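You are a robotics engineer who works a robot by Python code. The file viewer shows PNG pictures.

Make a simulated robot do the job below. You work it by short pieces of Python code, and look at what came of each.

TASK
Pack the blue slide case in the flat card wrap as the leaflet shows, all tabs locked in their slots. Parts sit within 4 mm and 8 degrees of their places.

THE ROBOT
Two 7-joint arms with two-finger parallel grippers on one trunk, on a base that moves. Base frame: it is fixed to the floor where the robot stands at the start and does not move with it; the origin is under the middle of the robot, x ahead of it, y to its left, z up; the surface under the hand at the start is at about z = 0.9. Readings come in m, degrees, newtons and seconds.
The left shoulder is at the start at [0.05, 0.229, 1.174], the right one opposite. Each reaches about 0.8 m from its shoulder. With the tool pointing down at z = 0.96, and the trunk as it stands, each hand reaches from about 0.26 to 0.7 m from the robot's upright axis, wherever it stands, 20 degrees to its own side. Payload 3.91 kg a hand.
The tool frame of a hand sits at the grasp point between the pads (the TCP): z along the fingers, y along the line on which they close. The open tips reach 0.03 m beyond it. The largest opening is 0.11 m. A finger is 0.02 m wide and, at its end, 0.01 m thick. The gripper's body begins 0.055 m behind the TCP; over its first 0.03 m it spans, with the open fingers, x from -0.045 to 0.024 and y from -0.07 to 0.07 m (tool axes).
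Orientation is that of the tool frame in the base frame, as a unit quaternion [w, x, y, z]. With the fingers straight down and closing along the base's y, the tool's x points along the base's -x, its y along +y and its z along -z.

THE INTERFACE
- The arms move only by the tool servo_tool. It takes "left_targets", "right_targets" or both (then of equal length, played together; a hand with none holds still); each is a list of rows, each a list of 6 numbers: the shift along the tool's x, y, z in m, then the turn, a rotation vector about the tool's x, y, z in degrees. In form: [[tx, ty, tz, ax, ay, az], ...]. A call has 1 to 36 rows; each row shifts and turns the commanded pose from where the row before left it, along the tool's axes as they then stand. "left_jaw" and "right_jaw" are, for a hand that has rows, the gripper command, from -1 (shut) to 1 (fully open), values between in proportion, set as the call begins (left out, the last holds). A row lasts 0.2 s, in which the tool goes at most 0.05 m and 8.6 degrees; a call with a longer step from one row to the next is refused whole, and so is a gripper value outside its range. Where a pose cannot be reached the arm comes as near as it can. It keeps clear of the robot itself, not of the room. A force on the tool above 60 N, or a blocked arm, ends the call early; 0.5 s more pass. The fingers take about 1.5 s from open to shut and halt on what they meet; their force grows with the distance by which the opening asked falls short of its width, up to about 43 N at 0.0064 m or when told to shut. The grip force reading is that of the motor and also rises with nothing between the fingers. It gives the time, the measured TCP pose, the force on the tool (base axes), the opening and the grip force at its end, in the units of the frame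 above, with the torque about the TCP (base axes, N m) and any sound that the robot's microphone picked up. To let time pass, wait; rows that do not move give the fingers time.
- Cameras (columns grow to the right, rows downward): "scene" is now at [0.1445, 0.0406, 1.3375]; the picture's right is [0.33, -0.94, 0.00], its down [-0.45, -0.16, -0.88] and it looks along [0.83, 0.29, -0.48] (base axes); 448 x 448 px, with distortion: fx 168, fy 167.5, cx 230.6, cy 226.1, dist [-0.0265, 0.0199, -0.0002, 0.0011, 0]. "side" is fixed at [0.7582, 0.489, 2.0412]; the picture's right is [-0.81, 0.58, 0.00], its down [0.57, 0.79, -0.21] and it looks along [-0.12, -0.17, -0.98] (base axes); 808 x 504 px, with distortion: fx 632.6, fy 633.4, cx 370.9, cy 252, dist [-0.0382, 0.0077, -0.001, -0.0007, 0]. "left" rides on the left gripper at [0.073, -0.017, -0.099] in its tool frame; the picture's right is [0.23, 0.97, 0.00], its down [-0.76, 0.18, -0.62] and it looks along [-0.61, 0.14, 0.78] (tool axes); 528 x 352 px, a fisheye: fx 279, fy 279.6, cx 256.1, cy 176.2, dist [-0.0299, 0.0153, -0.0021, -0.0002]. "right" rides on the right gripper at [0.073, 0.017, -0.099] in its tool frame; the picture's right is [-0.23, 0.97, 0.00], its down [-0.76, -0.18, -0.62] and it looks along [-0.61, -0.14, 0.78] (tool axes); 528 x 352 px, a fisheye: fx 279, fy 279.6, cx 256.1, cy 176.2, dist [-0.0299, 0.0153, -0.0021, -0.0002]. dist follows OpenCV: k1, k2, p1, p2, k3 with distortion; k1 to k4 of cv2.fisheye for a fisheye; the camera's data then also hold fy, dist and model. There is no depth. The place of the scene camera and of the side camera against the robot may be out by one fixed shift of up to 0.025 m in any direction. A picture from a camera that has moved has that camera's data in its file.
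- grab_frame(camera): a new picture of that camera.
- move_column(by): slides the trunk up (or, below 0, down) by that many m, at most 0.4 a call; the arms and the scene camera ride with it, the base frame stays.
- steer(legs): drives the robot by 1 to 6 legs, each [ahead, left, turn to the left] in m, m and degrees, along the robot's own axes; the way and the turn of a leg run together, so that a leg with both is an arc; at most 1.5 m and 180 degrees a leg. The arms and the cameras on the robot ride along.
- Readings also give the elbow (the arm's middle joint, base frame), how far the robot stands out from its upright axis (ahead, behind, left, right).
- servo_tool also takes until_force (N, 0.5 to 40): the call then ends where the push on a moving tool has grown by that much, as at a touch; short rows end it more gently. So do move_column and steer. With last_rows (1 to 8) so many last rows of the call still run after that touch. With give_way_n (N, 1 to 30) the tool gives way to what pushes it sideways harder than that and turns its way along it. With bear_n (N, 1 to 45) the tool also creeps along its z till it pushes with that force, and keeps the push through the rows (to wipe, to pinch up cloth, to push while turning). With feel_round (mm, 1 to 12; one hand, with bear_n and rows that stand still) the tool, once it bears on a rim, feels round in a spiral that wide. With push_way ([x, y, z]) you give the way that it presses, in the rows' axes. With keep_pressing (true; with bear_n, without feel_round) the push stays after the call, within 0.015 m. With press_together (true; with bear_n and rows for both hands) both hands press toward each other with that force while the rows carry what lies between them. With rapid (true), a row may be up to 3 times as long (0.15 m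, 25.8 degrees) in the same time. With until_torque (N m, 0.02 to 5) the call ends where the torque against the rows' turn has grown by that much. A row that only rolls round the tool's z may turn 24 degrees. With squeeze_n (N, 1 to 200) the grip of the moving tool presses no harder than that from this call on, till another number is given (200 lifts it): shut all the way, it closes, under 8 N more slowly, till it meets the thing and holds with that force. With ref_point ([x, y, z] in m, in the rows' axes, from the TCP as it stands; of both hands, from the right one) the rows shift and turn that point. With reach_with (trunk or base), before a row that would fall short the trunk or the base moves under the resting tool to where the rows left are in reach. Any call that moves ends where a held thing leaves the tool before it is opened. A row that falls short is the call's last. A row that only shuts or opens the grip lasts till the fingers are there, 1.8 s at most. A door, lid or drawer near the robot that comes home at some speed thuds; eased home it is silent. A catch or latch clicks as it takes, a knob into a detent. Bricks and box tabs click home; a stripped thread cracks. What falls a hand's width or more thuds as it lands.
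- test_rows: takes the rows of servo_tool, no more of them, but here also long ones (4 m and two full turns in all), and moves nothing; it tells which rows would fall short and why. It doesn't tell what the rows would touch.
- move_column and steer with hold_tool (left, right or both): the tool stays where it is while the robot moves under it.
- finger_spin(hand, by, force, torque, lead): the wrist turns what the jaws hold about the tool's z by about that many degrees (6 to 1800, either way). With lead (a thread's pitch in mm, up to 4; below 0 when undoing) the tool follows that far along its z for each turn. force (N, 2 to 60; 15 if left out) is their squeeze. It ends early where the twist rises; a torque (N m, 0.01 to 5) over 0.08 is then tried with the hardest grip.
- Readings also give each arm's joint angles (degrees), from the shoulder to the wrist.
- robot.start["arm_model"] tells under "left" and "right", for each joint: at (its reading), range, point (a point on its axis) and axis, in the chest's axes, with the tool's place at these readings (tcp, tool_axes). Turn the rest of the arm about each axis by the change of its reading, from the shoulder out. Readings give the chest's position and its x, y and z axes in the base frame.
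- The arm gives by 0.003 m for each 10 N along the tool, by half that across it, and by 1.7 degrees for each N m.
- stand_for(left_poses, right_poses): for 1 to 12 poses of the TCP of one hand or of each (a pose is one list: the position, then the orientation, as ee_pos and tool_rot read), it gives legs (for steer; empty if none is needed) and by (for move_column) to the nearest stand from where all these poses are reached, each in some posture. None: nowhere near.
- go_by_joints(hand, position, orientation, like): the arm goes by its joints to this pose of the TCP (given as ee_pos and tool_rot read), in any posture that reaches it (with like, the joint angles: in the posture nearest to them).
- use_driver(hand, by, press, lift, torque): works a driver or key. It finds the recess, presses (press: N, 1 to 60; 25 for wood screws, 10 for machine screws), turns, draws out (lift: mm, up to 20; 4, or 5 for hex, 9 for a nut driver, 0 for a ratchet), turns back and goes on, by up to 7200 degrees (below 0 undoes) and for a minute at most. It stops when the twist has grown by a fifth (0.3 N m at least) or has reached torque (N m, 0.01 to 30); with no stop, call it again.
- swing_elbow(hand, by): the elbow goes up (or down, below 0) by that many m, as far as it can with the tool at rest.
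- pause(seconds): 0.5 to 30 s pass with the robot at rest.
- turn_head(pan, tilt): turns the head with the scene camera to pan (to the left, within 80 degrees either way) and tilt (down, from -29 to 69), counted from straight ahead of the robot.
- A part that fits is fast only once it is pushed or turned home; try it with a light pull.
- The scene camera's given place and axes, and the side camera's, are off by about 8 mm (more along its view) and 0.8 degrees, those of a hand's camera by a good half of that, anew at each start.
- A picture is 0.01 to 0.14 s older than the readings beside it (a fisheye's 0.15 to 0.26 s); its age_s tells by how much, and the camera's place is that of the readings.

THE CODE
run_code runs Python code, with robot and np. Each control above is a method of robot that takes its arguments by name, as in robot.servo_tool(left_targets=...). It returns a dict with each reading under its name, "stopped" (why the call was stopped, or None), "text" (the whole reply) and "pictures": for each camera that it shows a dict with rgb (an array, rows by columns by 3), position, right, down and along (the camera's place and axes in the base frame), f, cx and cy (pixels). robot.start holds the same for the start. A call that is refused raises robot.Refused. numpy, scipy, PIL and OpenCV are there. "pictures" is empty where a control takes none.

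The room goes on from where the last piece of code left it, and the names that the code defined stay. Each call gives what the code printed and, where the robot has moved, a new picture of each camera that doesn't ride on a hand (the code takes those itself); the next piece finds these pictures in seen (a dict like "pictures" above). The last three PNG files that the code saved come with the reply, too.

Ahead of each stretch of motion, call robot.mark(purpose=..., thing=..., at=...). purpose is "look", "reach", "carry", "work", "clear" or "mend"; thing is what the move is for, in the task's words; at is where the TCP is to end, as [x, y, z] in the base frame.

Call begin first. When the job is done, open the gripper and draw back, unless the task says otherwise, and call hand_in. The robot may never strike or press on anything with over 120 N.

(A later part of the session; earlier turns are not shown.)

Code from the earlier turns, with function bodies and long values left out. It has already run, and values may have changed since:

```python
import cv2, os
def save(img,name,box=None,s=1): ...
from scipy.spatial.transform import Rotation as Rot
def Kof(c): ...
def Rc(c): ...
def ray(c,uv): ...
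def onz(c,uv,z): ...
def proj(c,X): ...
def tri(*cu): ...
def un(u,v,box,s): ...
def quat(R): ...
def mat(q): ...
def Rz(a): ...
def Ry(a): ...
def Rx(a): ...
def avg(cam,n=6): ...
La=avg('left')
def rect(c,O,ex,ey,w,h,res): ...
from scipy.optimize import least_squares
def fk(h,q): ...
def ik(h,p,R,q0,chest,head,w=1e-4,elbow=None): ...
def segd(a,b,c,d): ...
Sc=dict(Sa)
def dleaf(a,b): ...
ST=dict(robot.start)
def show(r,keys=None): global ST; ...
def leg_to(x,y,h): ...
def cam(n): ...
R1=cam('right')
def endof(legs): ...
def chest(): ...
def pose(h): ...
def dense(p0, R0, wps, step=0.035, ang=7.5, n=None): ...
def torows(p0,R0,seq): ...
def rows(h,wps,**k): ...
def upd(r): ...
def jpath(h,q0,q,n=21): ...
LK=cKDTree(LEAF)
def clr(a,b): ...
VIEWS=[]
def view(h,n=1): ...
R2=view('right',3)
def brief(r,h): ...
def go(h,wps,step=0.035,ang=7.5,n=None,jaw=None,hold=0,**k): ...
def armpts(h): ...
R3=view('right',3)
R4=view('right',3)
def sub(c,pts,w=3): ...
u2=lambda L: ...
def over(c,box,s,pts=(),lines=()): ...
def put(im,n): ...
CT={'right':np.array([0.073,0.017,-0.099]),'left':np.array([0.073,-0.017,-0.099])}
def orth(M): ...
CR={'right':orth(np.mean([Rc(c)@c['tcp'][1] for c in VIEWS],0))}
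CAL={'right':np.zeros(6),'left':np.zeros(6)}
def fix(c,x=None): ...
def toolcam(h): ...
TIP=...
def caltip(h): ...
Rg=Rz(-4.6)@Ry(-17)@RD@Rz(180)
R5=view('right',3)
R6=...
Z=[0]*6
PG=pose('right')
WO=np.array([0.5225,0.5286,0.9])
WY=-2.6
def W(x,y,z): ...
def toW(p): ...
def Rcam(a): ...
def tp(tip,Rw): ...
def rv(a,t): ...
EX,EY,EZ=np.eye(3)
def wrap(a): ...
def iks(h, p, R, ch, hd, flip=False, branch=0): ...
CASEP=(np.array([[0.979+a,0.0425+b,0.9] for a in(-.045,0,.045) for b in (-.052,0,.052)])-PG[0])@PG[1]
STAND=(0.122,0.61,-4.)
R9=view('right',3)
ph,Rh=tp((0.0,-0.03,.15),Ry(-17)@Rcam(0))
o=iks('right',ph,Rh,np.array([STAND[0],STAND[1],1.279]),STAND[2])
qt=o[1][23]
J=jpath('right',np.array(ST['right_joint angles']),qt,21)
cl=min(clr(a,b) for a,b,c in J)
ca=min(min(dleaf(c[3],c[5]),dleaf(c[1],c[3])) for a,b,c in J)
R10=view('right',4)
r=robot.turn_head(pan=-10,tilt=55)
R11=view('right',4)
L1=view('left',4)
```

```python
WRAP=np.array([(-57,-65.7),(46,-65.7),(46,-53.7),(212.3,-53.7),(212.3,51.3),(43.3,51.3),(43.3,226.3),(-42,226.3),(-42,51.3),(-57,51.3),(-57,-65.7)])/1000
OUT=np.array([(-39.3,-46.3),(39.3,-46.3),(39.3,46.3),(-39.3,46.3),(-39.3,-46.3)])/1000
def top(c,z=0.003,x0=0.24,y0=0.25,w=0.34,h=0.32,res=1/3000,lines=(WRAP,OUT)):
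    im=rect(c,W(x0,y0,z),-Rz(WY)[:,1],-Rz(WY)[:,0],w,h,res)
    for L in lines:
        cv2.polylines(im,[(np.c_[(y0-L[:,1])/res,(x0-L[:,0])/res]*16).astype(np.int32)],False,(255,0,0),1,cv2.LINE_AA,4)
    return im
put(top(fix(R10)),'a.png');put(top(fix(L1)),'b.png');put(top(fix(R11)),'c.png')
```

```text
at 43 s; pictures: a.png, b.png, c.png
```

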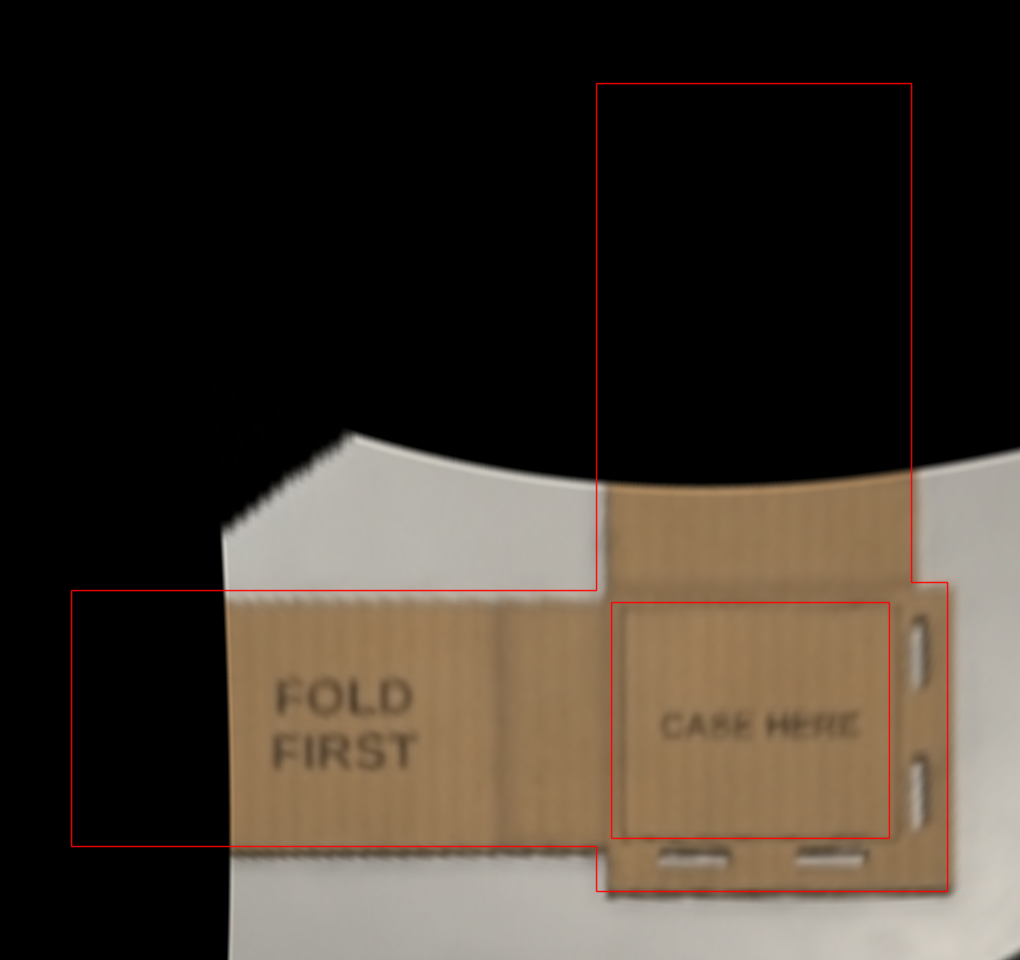

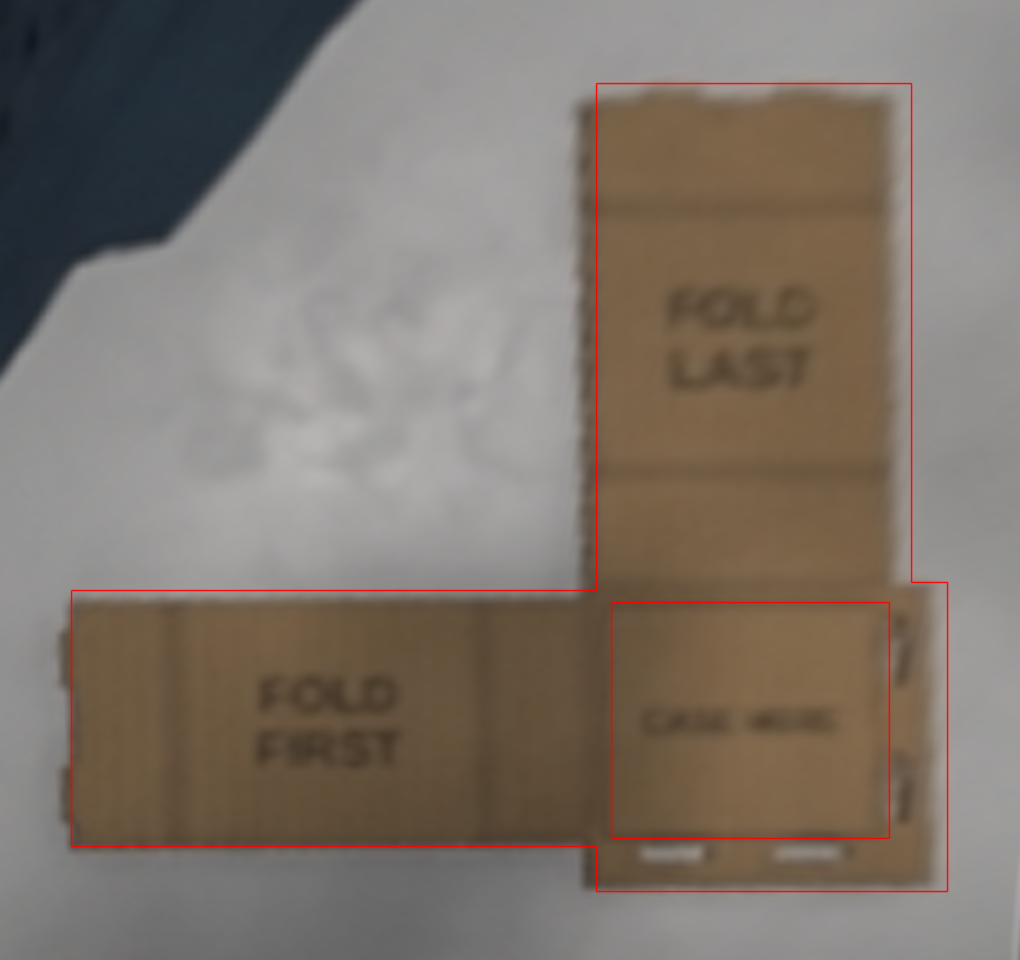

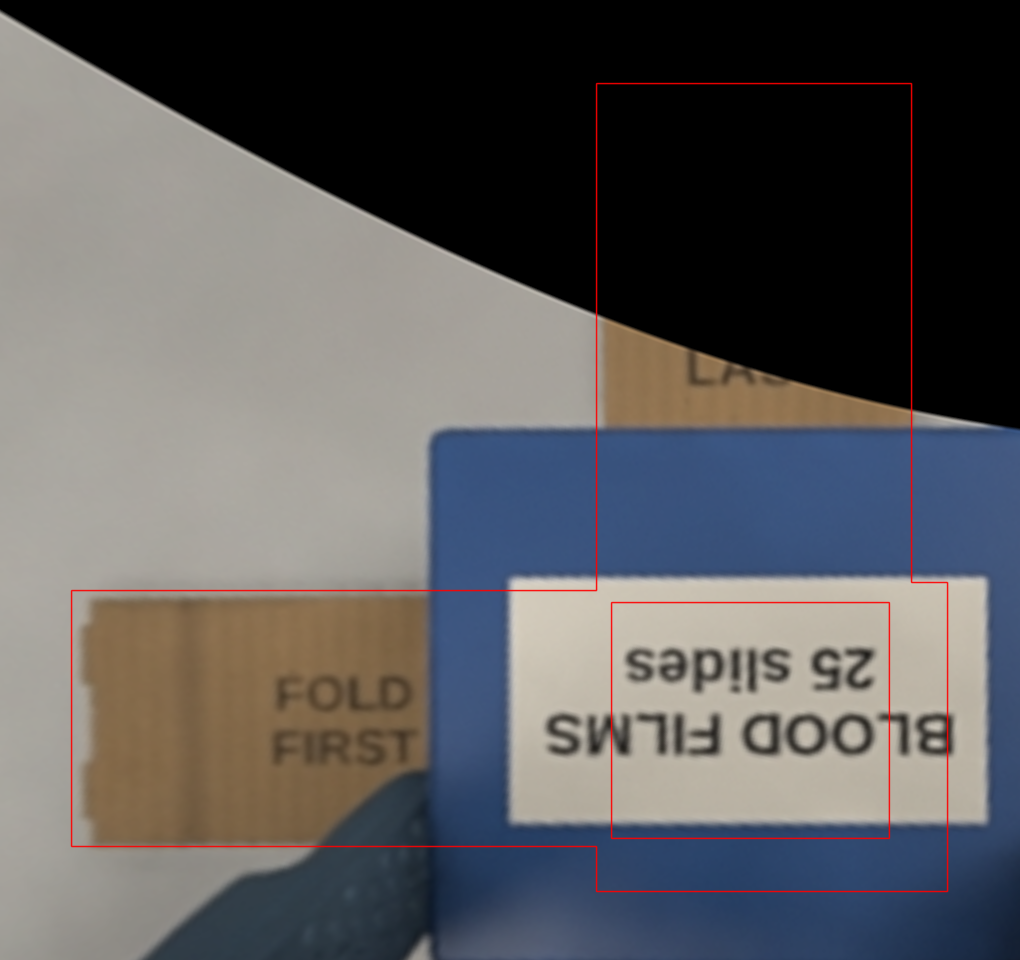

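```python
from scipy.ndimage import map_coordinates
def samp(img,uv): return np.stack([map_coordinates(img[...,k].astype(float),[uv[...,1],uv[...,0]],order=1,mode='nearest') for k in range(3)],-1)
iscard=lambda c:((c[...,0]-c[...,2])>0.25*c[...,0])&(c[...,0]>50)
istab=lambda c:(np.abs(c[...,0]-c[...,2])<0.13*c[...,0])&(c[...,0]>70)
isblue=lambda c:(c[...,2]-c[...,0])>0.2*c[...,2]
iswhite=lambda c:(c[...,0]>140)&(c[...,0]>=c[...,2])
def edges(c,P,N,fin,fout,rad=5):
    # P points on an edge, N outward 3-D normals; returns ok, uv, n
    a=proj(c,P);tng=proj(c,P+np.cross(N,EZ)*1e-3)-a;tng/=np.linalg.norm(tng,axis=1,keepdims=True)
    n=np.c_[-tng[:,1],tng[:,0]];n*=np.sign(((proj(c,P+N*1e-3)-a)*n).sum(1))[:,None]
    s=np.arange(-rad-3,rad+3.01,0.25);H_,W_=c['rgb'].shape[:2]
    pr=np.mean([samp(c['rgb'],a[:,None]+n[:,None]*s[None,:,None]+tng[:,None]*k) for k in (-1,0,1)],0)
    ok=np.zeros(len(P),bool);uv=a.copy()
    for i in range(len(P)):
        if not(6<a[i,0]<W_-6 and 6<a[i,1]<H_-6): continue
        g=np.linalg.norm(pr[i,4:]-pr[i,:-4],axis=1);k=g[10:-10].argmax()+12
        ci,co=pr[i,k-10],pr[i,k+10]
        if not(fin(ci) and fout(co)): continue
        f=((pr[i,k-8:k+9]-ci)@(co-ci))/((co-ci)@(co-ci))
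        uv[i]=a[i]+n[i]*(s[k+8]+.125-np.clip(f,0,1).sum()*.25);ok[i]=True
    return ok,uv,n
DN=['xl','yl','x2a','y2r','x2e','y1a','x1f','y1e','x1n'];D0=np.array([-57,-65.7,46,-53.7,212.3,51.3,43.3,226.3,-42])/1000
def wrap_pts(D):
    xl,yl,x2a,y2r,x2e,y1a,x1f,y1e,x1n=D;P=[];N=[]
    def seg(a,b,n,k): P.extend(np.linspace(a,b,k));N.extend([n]*k)
    seg((-.05,yl),(.04,yl),(0,-1),10);seg((.055,y2r),(.205,y2r),(0,-1),16);seg((.055,y1a),(.205,y1a),(0,1),16)
    seg((x1f,.06),(x1f,.22),(1,0),16);seg((x1n,.06),(x1n,.22),(-1,0),16);seg((xl,-.06),(xl,.045),(-1,0),10)
    for y in(-.046,-.042,-.006,-.002,.002,.04,.044): seg((x2e,y),(x2e,y),(1,0),1)
    seg((-.005,y1e),(.007,y1e),(0,1),5)
    return np.c_[np.array(P),np.zeros(len(P))],np.c_[np.array(N),np.zeros(len(N))]
def rect_pts(a,b,k=7):
    s=np.linspace(-.8,.8,k);o=np.ones(k);z=0*o
    return np.vstack([np.c_[a*o,b*s,z],np.c_[-a*o,b*s,z],np.c_[a*s,b*o,z],np.c_[a*s,-b*o,z]]),np.repeat([EX,-EX,EY,-EY],k,0)
R1['hand']='right';Sc['hand']='side';CAL['side']=np.zeros(6)
WV=[La,R1,R2,R9,R10,R11,L1,Sc];LV=[R1,R3,R4,R5,R6,Sc];ALLV=WV[:-1]+LV[1:-1]
def vi(c): return [i for i,v in enumerate(ALLV) if v is c]
# params: wrap xyz yaw | D | label xyz yaw a b | cal r,l,s | tipz,tipw,tipy | per view 6
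x0=np.r_[WO[0]-.001,WO[1]-.002,0.903,np.radians(WY),D0,0.9787,0.0415,0.931,np.radians(-4.6),.0177,.0345,CAL['right'],CAL['left'],np.zeros(6),0.028,0.01,0.055,np.zeros(6*len(ALLV))]
xp=x0.copy();xp[19:37]=0
sg_=np.r_[1,1,.003,1,[.01]*9,1,1,1,1,1,1,[.003]*3,[.006]*3,[.003]*3,[.006]*3,[.02]*3,[.012]*3,.002,.001,.0003,np.tile([.0008]*3+[.001]*3,len(ALLV))]
def camx(c,x):
    k={'right':19,'left':25,'side':31}[c['hand']];v=vi(c)
    return fix(c,x[k:k+6]+(x[40+6*v[0]:46+6*v[0]] if v else 0))
def wpts(x,c):
    P,N=wrap_pts(x[4:13]);R=Rz(np.degrees(x[3]));P=P@R.T+x[:3];N=N@R.T
    P[:,2]-=0.0025*(((c['position']-P)*N).sum(1)>0);return P,N
def lpts(x,c):
    P,N=rect_pts(x[17],x[18]);R=Rz(np.degrees(x[16]));return P@R.T+x[13:16],N@R.T
x=x0.copy()
for it in range(3):
    OB=[(c,wpts)+edges(camx(c,x),*wpts(x,c),iscard,istab,rad=(6,3,2)[it]) for c in WV]+[(c,lpts)+edges(camx(c,x),*lpts(x,c),iswhite,isblue,rad=(5,3,2)[it]) for c in LV]
    def res_(x):
        e=[((proj(camx(c,x),fn(x,c)[0])-uv)*n).sum(1)[ok]/0.5 for c,fn,ok,uv,n in OB]
        T_=np.array([[a*x[38],b*x[39],x[37]] for b in(-1,1) for a in(-1,1)])
        return e+[(proj(fix(toolcam('right'),x[19:25]),T_)-TIP['right']).ravel()/.4,(proj(fix(toolcam('left'),x[25:31]),T_)-TIP['left']).ravel()/.4,(x-xp)/sg_]
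    s=least_squares(lambda x:np.concatenate(res_(x)),x,loss='soft_l1',f_scale=1.5,x_scale=np.minimum(sg_,0.005),max_nfev=15);x=s.x
print([(len(e),round(float(np.sqrt(np.mean(e**2))),2)) for e in res_(x)])
print('wrap',x[:3],np.degrees(x[3]),dict(zip(DN,(x[4:13]*1000).round(1))));print('label',x[13:16],np.degrees(x[16]),x[17:19]*2);print(x[19:37].reshape(3,6),x[37:40]);print(x[40:].reshape(-1,6))
cov=np.linalg.inv(s.jac.T@s.jac);print(np.sqrt(np.diag(cov))[:40])
XB=x.copy()
```

```text
[(61, 0.25), (42, 0.23), (96, 0.3), (24, 0.26), (46, 0.37), (26, 0.24), (96, 0.23), (96, 0.22), (28, 0.46), (28, 0.1), (28, 0.12), (28, 0.12), (28, 0.13), (28, 0.16), (8, 0.8), (8, 0.53), (106, 1.27)]
wrap [0.5215 0.5262 0.9031] -2.1970465934298846 {'xl': np.float64(-56.0), 'yl': np.float64(-64.9), 'x2a': np.float64(46.0), 'y2r': np.float64(-53.1), 'x2e': np.float64(211.1), 'y1a': np.float64(51.4), 'x1f': np.float64(42.9), 'y1e': np.float64(225.5), 'x1n': np.float64(-41.4)}
label [0.9772 0.0417 0.932 ] -4.854351755175063 [0.0364 0.0706]
[[ 0.0014  0.      0.0015  0.0065 -0.0022 -0.0056]
 [ 0.0001 -0.0011 -0.0004  0.003   0.0034  0.0062]
 [-0.0061 -0.0068  0.0136  0.0066 -0.006   0.0096]] [0.0264 0.0095 0.0554]
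[[ 0.0002  0.0007 -0.0003  0.0006 -0.0002 -0.0002]
 [ 0.0003  0.     -0.0001 -0.     -0.0003 -0.0011]
 [-0.0001  0.0025  0.0006  0.0013 -0.0005  0.0093]
 [ 0.0041 -0.0005  0.0002 -0.0002 -0.0009 -0.0008]
 [-0.0002 -0.0036  0.0015 -0.0006  0.0012  0.0005]
 [-0.     -0.0007 -0.0007 -0.0003  0.0002 -0.0003]
 [ 0.0002 -0.0005 -0.001  -0.0005  0.0002 -0.    ]
 [ 0.0002  0.0003  0.0002  0.0002 -0.0001 -0.    ]
 [ 0.0003  0.0001 -0.      0.     -0.0001 -0.0001]
 [-0.0002  0.0002 -0.0004  0.      0.      0.0001]
 [-0.001  -0.0002 -0.0003 -0.0001  0.0002  0.    ]]
[0.005  0.005  0.0015 0.0016 0.005  0.005  0.01   0.005  0.005  0.005
 0.005  0.005  0.005  0.0006 0.0005 0.0017 0.0025 0.0001 0.0001 0.0003
 0.0009 0.0012 0.0016 0.0013 0.0014 0.0003 0.0009 0.0012 0.0021 0.0017
 0.0013 0.0045 0.0075 0.0018 0.0067 0.0037 0.0011 0.0013 0.0001 0.0003]
at 43 s; pictures: none, as the robot has not moved
```

```python
CAL['right'],CAL['left'],CAL['side']=XB[19:25].copy(),XB[25:31].copy(),XB[31:37].copy()
WO=np.array([XB[0],XB[1],0.9]);WY=np.degrees(XB[3]);TZ=0.0264
def side(n=3):
    c=dict(Sc);c['rgb']=avg('side',n)['rgb'];return fix(c)
im=top(fix(Sc),lines=(),res=1/5000).astype(float).mean(2)
def mins(prof,x0,cands):
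    out=[]
    for c in cands:
        i=int((x0-c/1000)*5000);w=prof[i-15:i+16];b=np.linspace(w[0],w[-1],31);d=np.maximum(b-w,0)**2;out.append(round((x0-(i-15+(d*np.arange(31)).sum()/d.sum())/5000)*1000,1))
    return out
print('Y lines',mins(im[1200-150:1200+150].mean(0),0.25,[-46,46.5,88,192]))
print('X lines',mins(im[:,1250-200:1250+200].mean(1),0.24,[-39,39,84,174]))
put(top(fix(Sc),x0=.07,y0=.07,w=.14,h=.14,res=1/7000,lines=(OUT,)),'a.png')
def fit_label(c,T0):
    v=np.zeros(6)
    def pp(v):
        P,N=rect_pts(XB[17],XB[18]);R=Rot.from_rotvec(v[3:]).as_matrix()@T0[1];return P@R.T+T0[0]+v[:3],N@R.T
    for rad in (7,3):
        ok,uv,n=edges(c,*pp(v),iswhite,isblue,rad=rad)
        s=least_squares(lambda v:np.r_[((proj(c,pp(v)[0])-uv)*n).sum(1)[ok]/.3,v[3:5]/0.02],v,x_scale=.01);v=s.x
    print('label fit',ok.sum(),np.std(s.fun)*.3)
    return T0[0]+v[:3],Rot.from_rotvec(v[3:]).as_matrix()@T0[1]
p,R=pose('right');M=R@PG[1].T
lp,lR=fit_label(fix(R11),(p+M@(XB[13:16]-PG[0]),M@Rz(np.degrees(XB[16]))))
print(toW(lp),Rot.from_matrix(Rz(-WY)@lR).as_euler('xyz',degrees=True),'in tool',R.T@(lp-p),PG[1].T@(XB[13:16]-PG[0]))
put(rect(fix(R11),lp+0.05*lR[:,0]+0.06*lR[:,1],-lR[:,1],-lR[:,0],.12,.1,1/8000),'b.png')
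```

```text
Y lines [np.float64(-46.0), np.float64(46.1), np.float64(87.5), np.float64(191.5)]
X lines [np.float64(-38.5), np.float64(39.3), np.float64(84.0), np.float64(173.5)]
label fit 28 0.044865415755179335
[ 0.0201 -0.0204  0.1662] [ 0.0384  0.2222 -0.3369] in tool [ 0.0237 -0.0013  0.0211] [ 0.0241 -0.0001  0.021 ]
at 43 s; pictures: a.png, b.png
```

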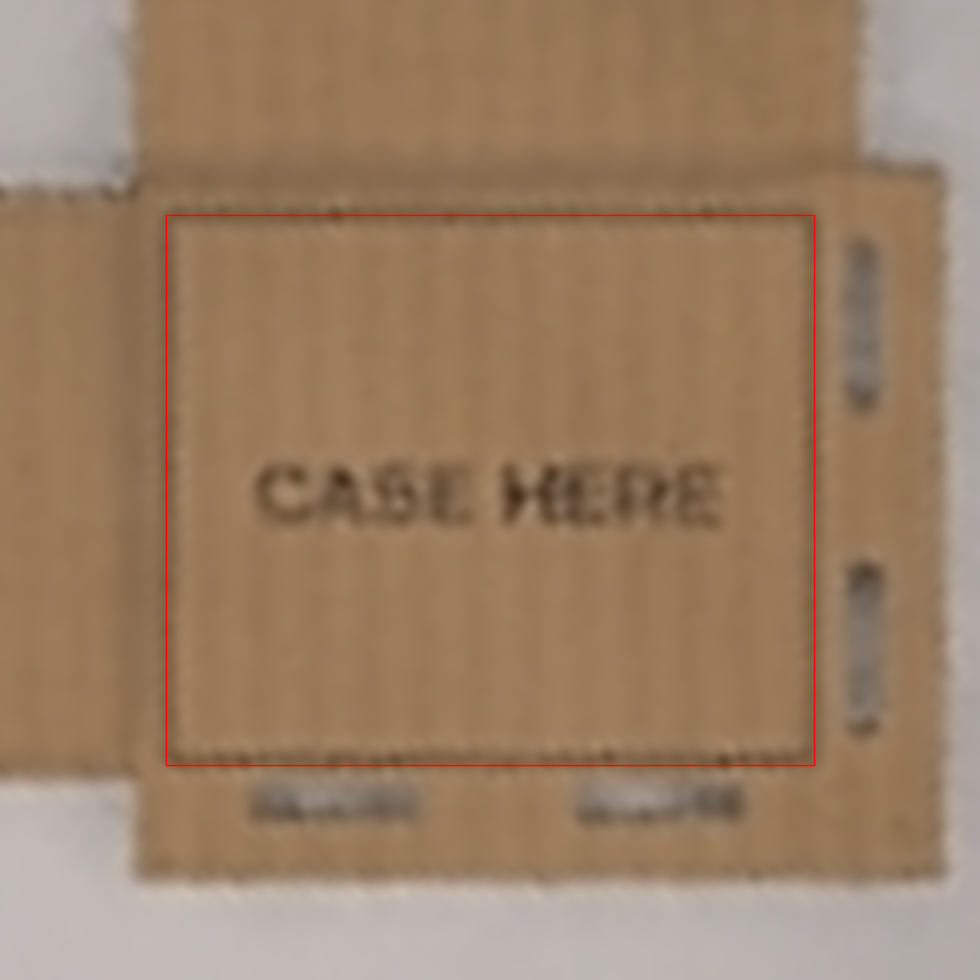

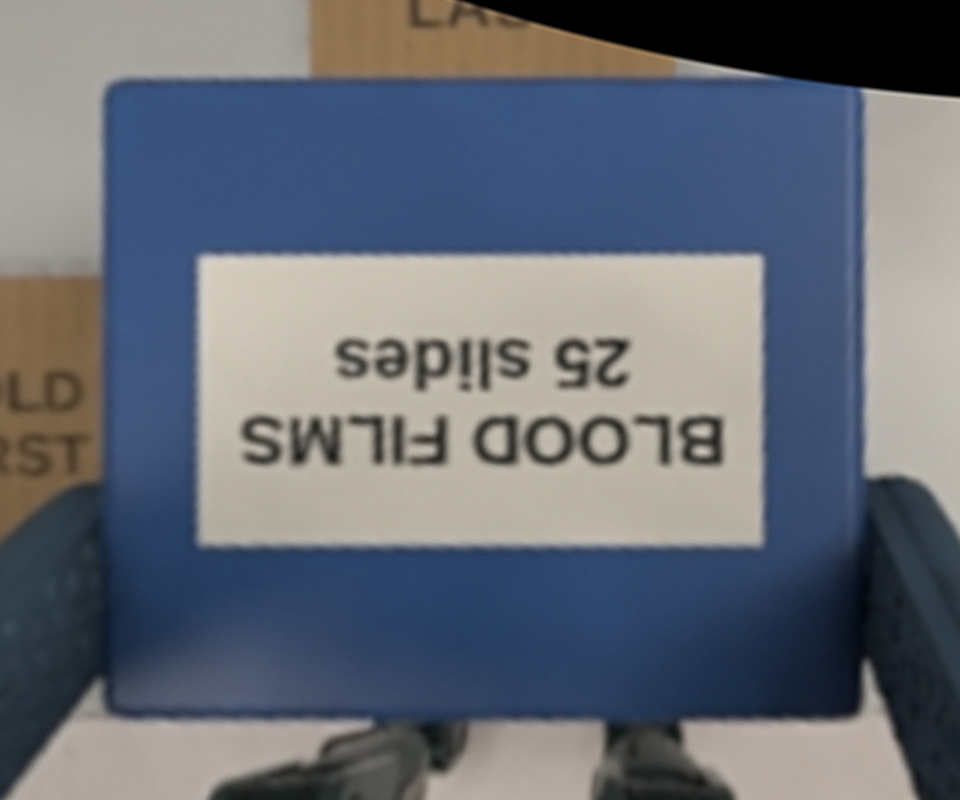

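```python
WO=W(0.0004,0,0);DW=XB[4:13]-np.array([1,0,1,0,1,0,1,0,1])*0.0004
p,R=pose('right');M=Rz(0.34)
tgt=W(0,0,0.041)+M@(p-lp)
robot.mark(purpose='carry',thing='blue slide case',at=(tgt-[0,0,.006]).tolist())
r=go('right',[(tgt+[0,0,0.03],M@R),(tgt,M@R)],step=0.02)
def fit_wrap(c,z=0.903,rad=(6,3),sel=None):
    v=np.array([WO[0],WO[1],np.radians(WY)])
    def pp(v):
        P,N=wrap_pts(DW)
        if sel is not None: k=sel(P);P,N=P[k],N[k]
        R=Rz(np.degrees(v[2]));P=P@R.T+[v[0],v[1],z];N=N@R.T;P[:,2]-=0.0025*(((c['position']-P)*N).sum(1)>0);return P,N
    v0=v.copy()
    for r_ in rad:
        ok,uv,n=edges(c,*pp(v),iscard,istab,rad=r_)
        s=least_squares(lambda v:np.r_[((proj(c,pp(v)[0])-uv)*n).sum(1)[ok]/.3,(v-v0)/[.02,.02,.2]],v,x_scale=.01,loss='soft_l1');v=s.x
    print('wrap fit',ok.sum(),round(np.std(s.fun)*.3,2),'shift mm',(toW([v[0],v[1],.9])[:2]*1000).round(1),'yaw',round(np.degrees(v[2])-WY,2))
    return v
R12=view('right',3);fit_wrap(fix(R12))
p2,R2_=pose('right');lp2,lR2=fit_label(fix(R12),(p2+M@(lp-p),M@lR));print(toW(lp2),Rot.from_matrix(Rz(-WY)@lR2).as_euler('xyz',degrees=True))
S=side();fit_wrap(S)
save(R12['rgb'],'a.png',None,2)
CASE=OUT*[40.3/39.3,47.8/46.3]
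put(top(S,z=toW(lp2)[2],x0=.07,y0=.07,w=.14,h=.14,res=1/6000,lines=(CASE,OUT*[18.2/39.3,35.3/46.3])),'b.png')
```

```text
right pos [0.4961, 0.5275, 0.9547] F [0.1, -0.6, -1.0] T [0.02, 0.05, 0.03] gap 0.0966 27.5 q [80.4, 26.7, -108.9, 117.6, -126.4, 75.6, 97.8] el [0.4289, 0.2441, 1.2271] chest [0.1218, 0.6126, 1.2799] stop None
  >> right joints allow a turn about the tool's z of: [120.0, -290.0]
wrap fit 48 0.72 shift mm [-0.6  1.4] yaw -0.22
label fit 28 0.04255474291479359
[0.0026 0.0028 0.0429] [0.0817 0.3586 0.0596]
wrap fit 81 0.13 shift mm [ 0. -0.] yaw 0.05
at 45 s; pictures: scene, side, a.png, b.png
```

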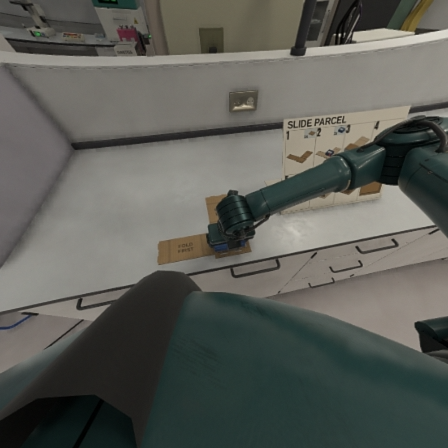

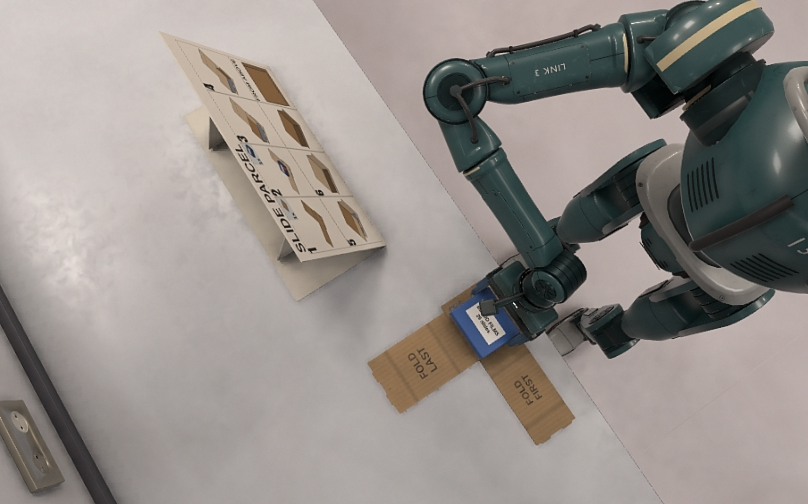

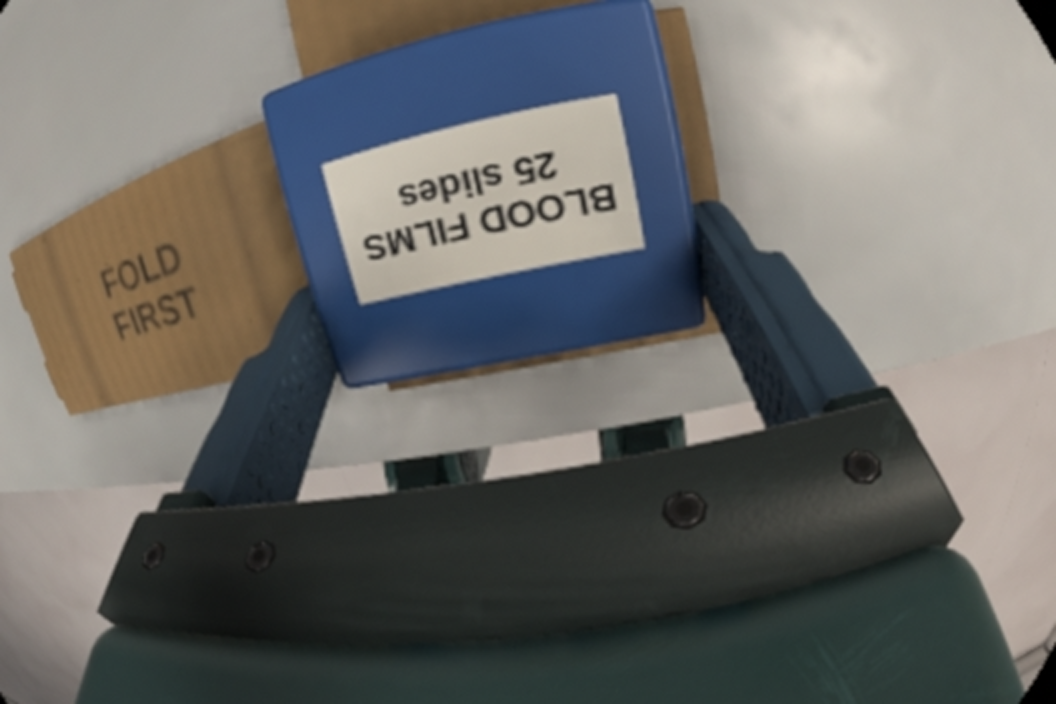

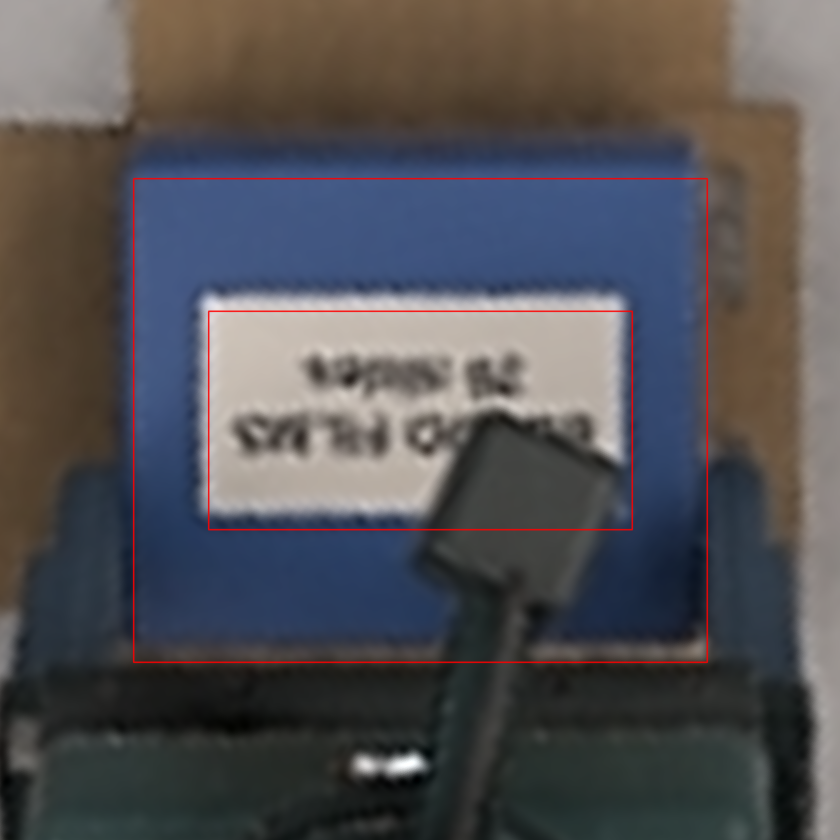

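```python
def relrows(h,ds):
    R=pose(h)[1];return [[float(a) for a in R.T@Rz(WY)@np.array(d,float)]+[0,0,0] for d in ds]
def rel(h,ds,jaw=None,**k):
    a={h+'_targets':relrows(h,ds)}
    if jaw is not None: a[h+'_jaw']=float(np.clip(jaw/0.055-1,-1,1))
    r=robot.servo_tool(**a,**k);brief(r,h);return r
r=rel('right',[(-.0014,-.0007,-.002)]*2+[(0,0,-.001)]*9,until_force=3)
R13=view('right',3);fit_wrap(fix(R13))
lp3,lR3=fit_label(fix(R13),(lp2+pose('right')[0]-p2,lR2));print(toW(lp3),Rot.from_matrix(Rz(-WY)@lR3).as_euler('xyz',degrees=True))
S=side();fit_wrap(S)
LAB=OUT*[18.2/39.3,35.3/46.3]
put(top(S,z=toW(lp3)[2],x0=.07,y0=.07,w=.14,h=.14,res=1/6000,lines=(CASE,LAB)),'b.png')
```

```text
right pos [0.4933, 0.5251, 0.9472] F [0.0, -0.4, -0.3] T [0.06, -0.03, 0.0] gap 0.0966 28.1 q [79.5, 27.1, -109.4, 117.8, -127.9, 75.3, 98.3] el [0.4276, 0.2433, 1.2204] chest [0.1215, 0.6126, 1.2799] stop stopped in row 8 (right hand): the force on the tool changed by as much as was asked; the commanded pose now lies on the row's line, as far along as the tool got
  >> right joints allow a turn about the tool's z of: [120.0, -300.0]
  >> stopped in row 8 (right hand): the force on the tool changed by as much as was asked; the commanded pose now lies on the row's line, as far along as the tool got
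wrap fit 45 0.2 shift mm [ 0.1 -0.4] yaw 0.03
label fit 28 0.040722395211035836
[-0.0006 -0.0009  0.0351] [0.1027 0.22   0.0563]
wrap fit 81 0.14 shift mm [ 0. -0.] yaw 0.05
at 47 s; pictures: scene, side, b.png
```

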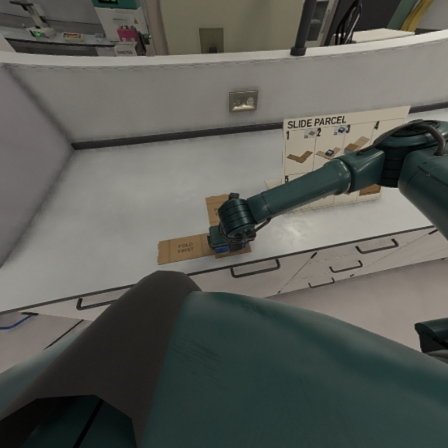

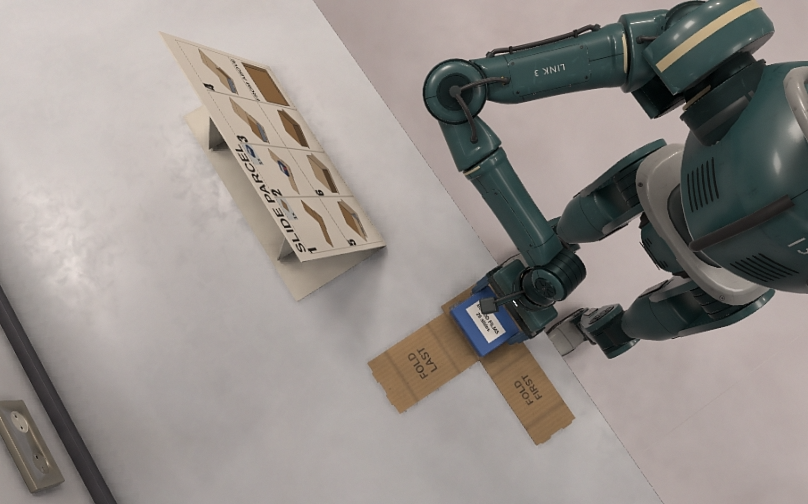

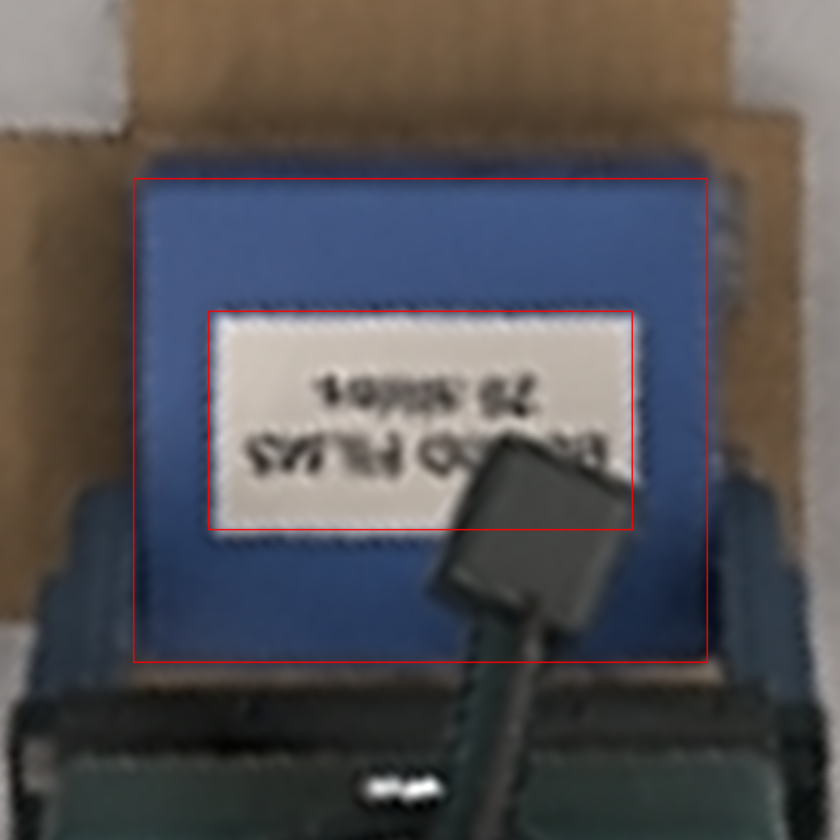

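```python
def tp(tip,Rw):
    R=Rz(WY)@Rw;return W(*tip)-TZ*R[:,2],R
def tipW(h):
    p,R=pose(h);return toW(p+TZ*R[:,2])
robot.mark(purpose='clear',thing='blue slide case',at=(pose('right')[0]+[0,0,.035]).tolist())
r=robot.servo_tool(right_targets=[Z],right_jaw=1);brief(r,'right')
p,R=pose('right')
wp=[(p+[0,0,.035],R),tp((-.01,.07,.07),Ry(-8)@Rcam(40)),tp((0,.15,.04),Rcam(85)),tp((.0004,.157,.012),Rcam(90))]
t=robot.test_rows(right_targets=rows('right',wp,step=.02))['text'];print(t)
if t.startswith('every'):
    robot.mark(purpose='reach',thing='FOLD FIRST arm of the card wrap',at=tp((0,.157,0),Rcam(90))[0].tolist())
    r=go('right',wp,step=.02)
    print(tipW('right'),Rot.from_matrix(Rz(-WY)@pose('right')[1]@Rcam(90).T).as_rotvec(degrees=True))
    R14=view('right',3);fit_wrap(fix(R14));save(R14['rgb'],'a.png',None,2)
```

```text
right pos [0.491, 0.5257, 0.948] F [1.0, -0.1, -0.7] T [-0.01, -0.04, -0.02] gap 0.1102 0.1 q [79.4, 27.1, -109.5, 118.1, -128.0, 75.3, 98.5] el [0.4267, 0.2408, 1.2172] chest [0.1216, 0.6126, 1.2799] stop None
  >> right joints allow a turn about the tool's z of: [120.0, -300.0]
every row is in reach
right pos [0.53, 0.6821, 0.9387] F [-0.6, -0.1, 0.0] T [0.03, 0.01, 0.01] gap 0.1102 0.1 q [80.3, -4.3, -106.8, 76.9, -96.2, 72.5, -7.7] el [0.4596, 0.4049, 1.2207] chest [0.1216, 0.6126, 1.2798] stop None
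  >> right joints allow a turn about the tool's z of: [180.0, -160.0]
[0.0021 0.156  0.0123] [-0.2446  0.0764  0.0902]
wrap fit 40 0.32 shift mm [2.2 0.3] yaw 0.34
at 51 s; pictures: scene, side, a.png
```

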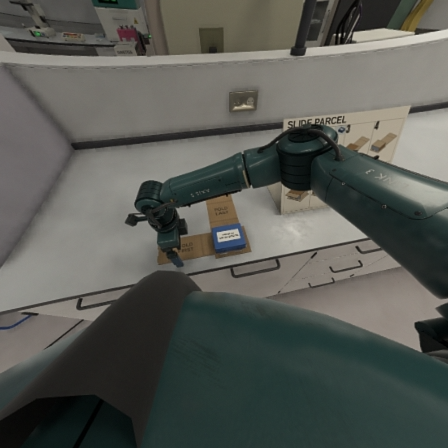

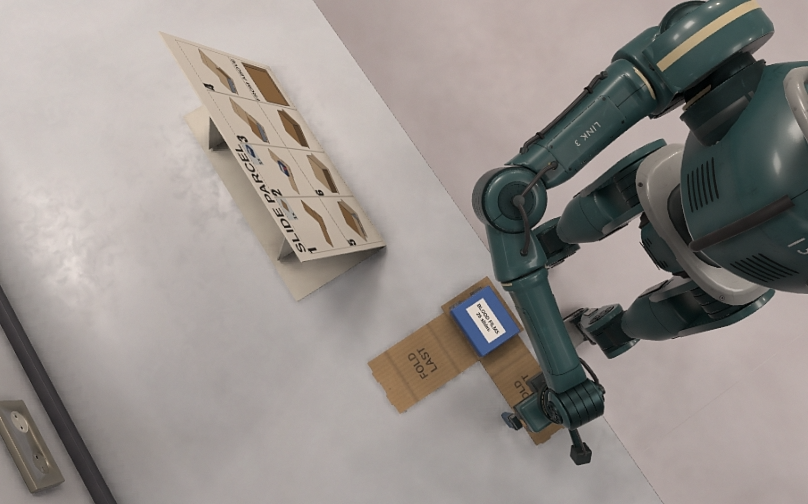

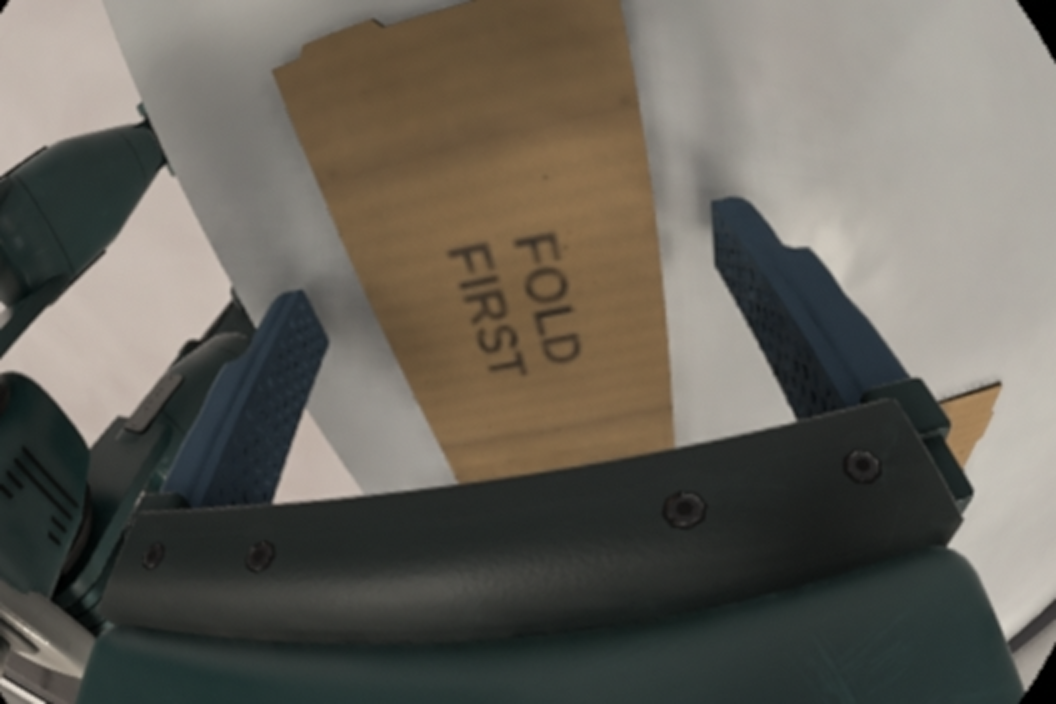

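```python
def hc(c):
    # calibrated camera hung on the TCP reading
    h=c['hand'];p,R=c['tcp'];d=dict(c);d['position']=p+R@CT[h];d['right'],d['down'],d['along']=CR[h]@R.T;return fix(d)
print(np.mean([c['tcp'][1].T@(c['position']-c['tcp'][0]) for c in VIEWS if c['hand']=='right'],0),np.std([c['tcp'][1].T@(c['position']-c['tcp'][0]) for c in VIEWS if c['hand']=='right'],0))
for z in (0.901,0.903,0.905): v=fit_wrap(hc(R14),z=z,sel=lambda P:P[:,1]>0.06)
v=fit_wrap(hc(R14),sel=lambda P:P[:,1]>0.06)
p,R=pose('right');t_=(p+TZ*R[:,2]-[v[0],v[1],.9])@Rz(np.degrees(v[2]));print(t_,(DW[6]+DW[8])/2)
dx=(DW[6]+DW[8])/2-t_[0]
r=rel('right',[(dx/2,0,-.003)]*2+[(0,0,-.001)]*12,jaw=0.093,until_force=3)
print(tipW('right'))
R15=view('right',3);save(R15['rgb'],'a.png',None,2)
```

```text
[ 0.073   0.0163 -0.0991] [0.0008 0.0007 0.0009]
wrap fit 29 0.59 shift mm [3.7 0.1] yaw 0.92
wrap fit 29 0.18 shift mm [ 3.2 -0.1] yaw 0.61
wrap fit 30 0.4 shift mm [ 2.6 -1.3] yaw 0.34
wrap fit 29 0.18 shift mm [ 3.2 -0.1] yaw 0.61
[0.0006 0.156  0.0123] 0.0003605339037997049
right pos [0.5285, 0.6836, 0.9302] F [0.0, 0.5, 0.9] T [-0.02, -0.02, -0.02] gap 0.0926 0.0 q [79.4, -4.6, -107.4, 76.1, -96.7, 71.8, -7.9] el [0.4593, 0.4067, 1.2159] chest [0.1216, 0.6126, 1.2797] stop stopped in row 6 (right hand): the force on the tool changed by as much as was asked; the commanded pose now lies on the row's line, as far along as the tool got
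  >> right joints allow a turn about the tool's z of: [180.0, -160.0]
  >> stopped in row 6 (right hand): the force on the tool changed by as much as was asked; the commanded pose now lies on the row's line, as far along as the tool got
[0.0005 0.1574 0.0038]
at 53 s; pictures: scene, side, a.png
```

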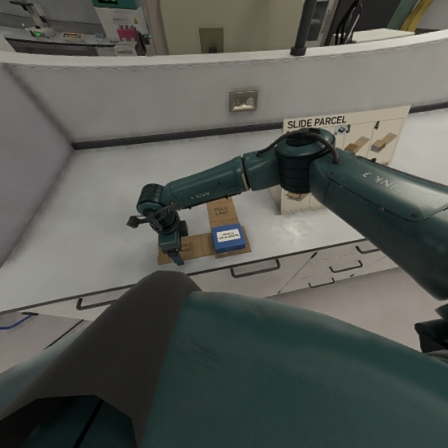

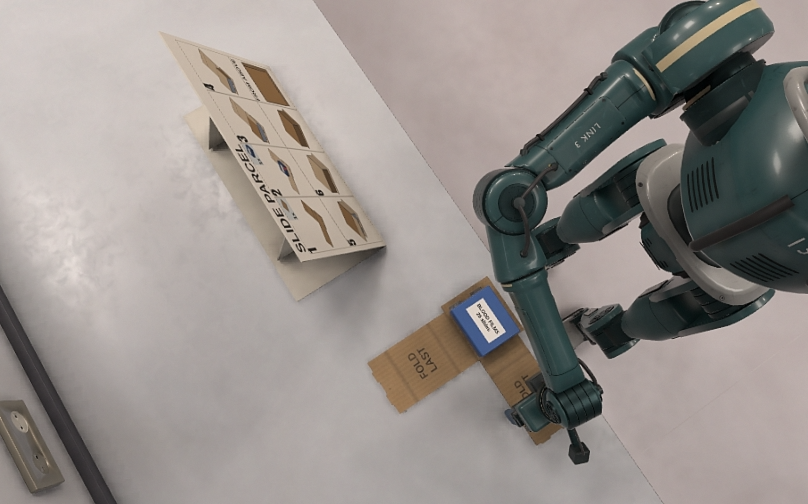

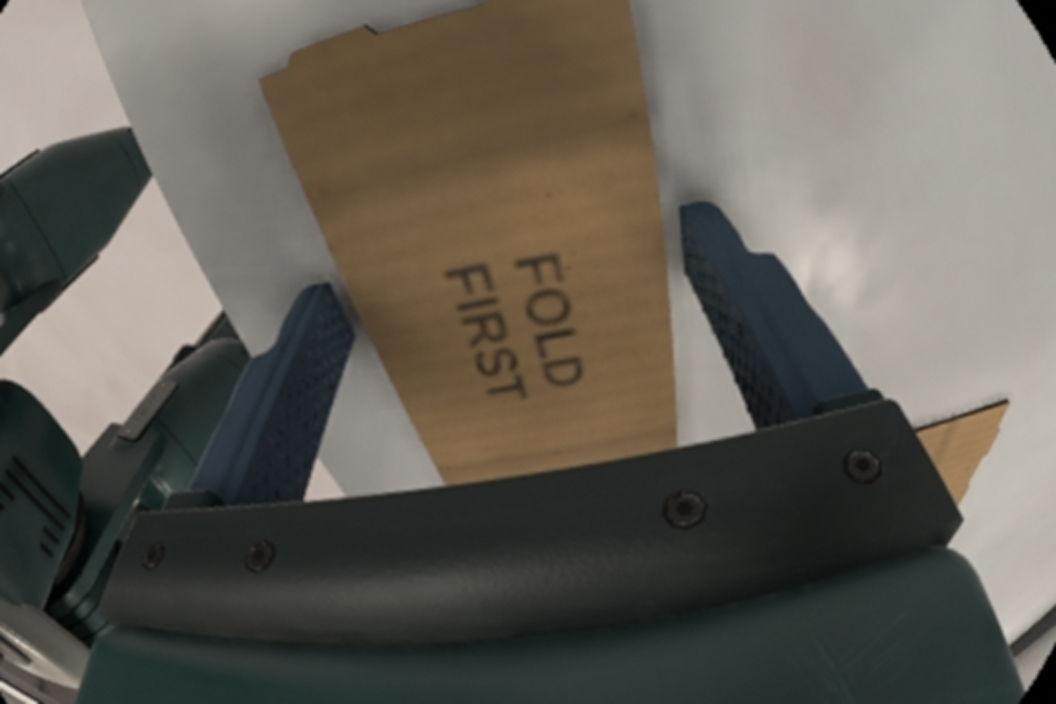

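```python
r=robot.servo_tool(right_targets=[Z]*5,right_jaw=-1,squeeze_n=18,bear_n=3);brief(r,'right');print(tipW('right'))
R16=view('right',3);save(R16['rgb'],'a.png',None,2)
put(np.hstack([over(R16,(140,125,210,195),8),over(R16,(310,85,380,155),8)]),'b.png')
v=fit_wrap(fix(R16),sel=lambda P:P[:,1]>0.06);v=fit_wrap(hc(R16),sel=lambda P:P[:,1]>0.06);S=side();fit_wrap(S)
```

```text
right pos [0.5285, 0.6836, 0.9302] F [0.2, 0.1, 3.7] T [0.0, 0.06, -0.02] gap 0.0826 15.2 q [79.4, -4.6, -107.4, 76.1, -96.7, 71.8, -8.0] el [0.4593, 0.4067, 1.2159] chest [0.1215, 0.6126, 1.2797] stop None
  >> right joints allow a turn about the tool's z of: [180.0, -160.0]
[0.0005 0.1574 0.0038]
wrap fit 24 0.36 shift mm [ 1.  -1.1] yaw 0.15
wrap fit 24 0.55 shift mm [ 0.7 -0.9] yaw 0.4
wrap fit 77 0.28 shift mm [0. 0.] yaw 0.03
at 55 s; pictures: scene, side, a.png, b.png
```

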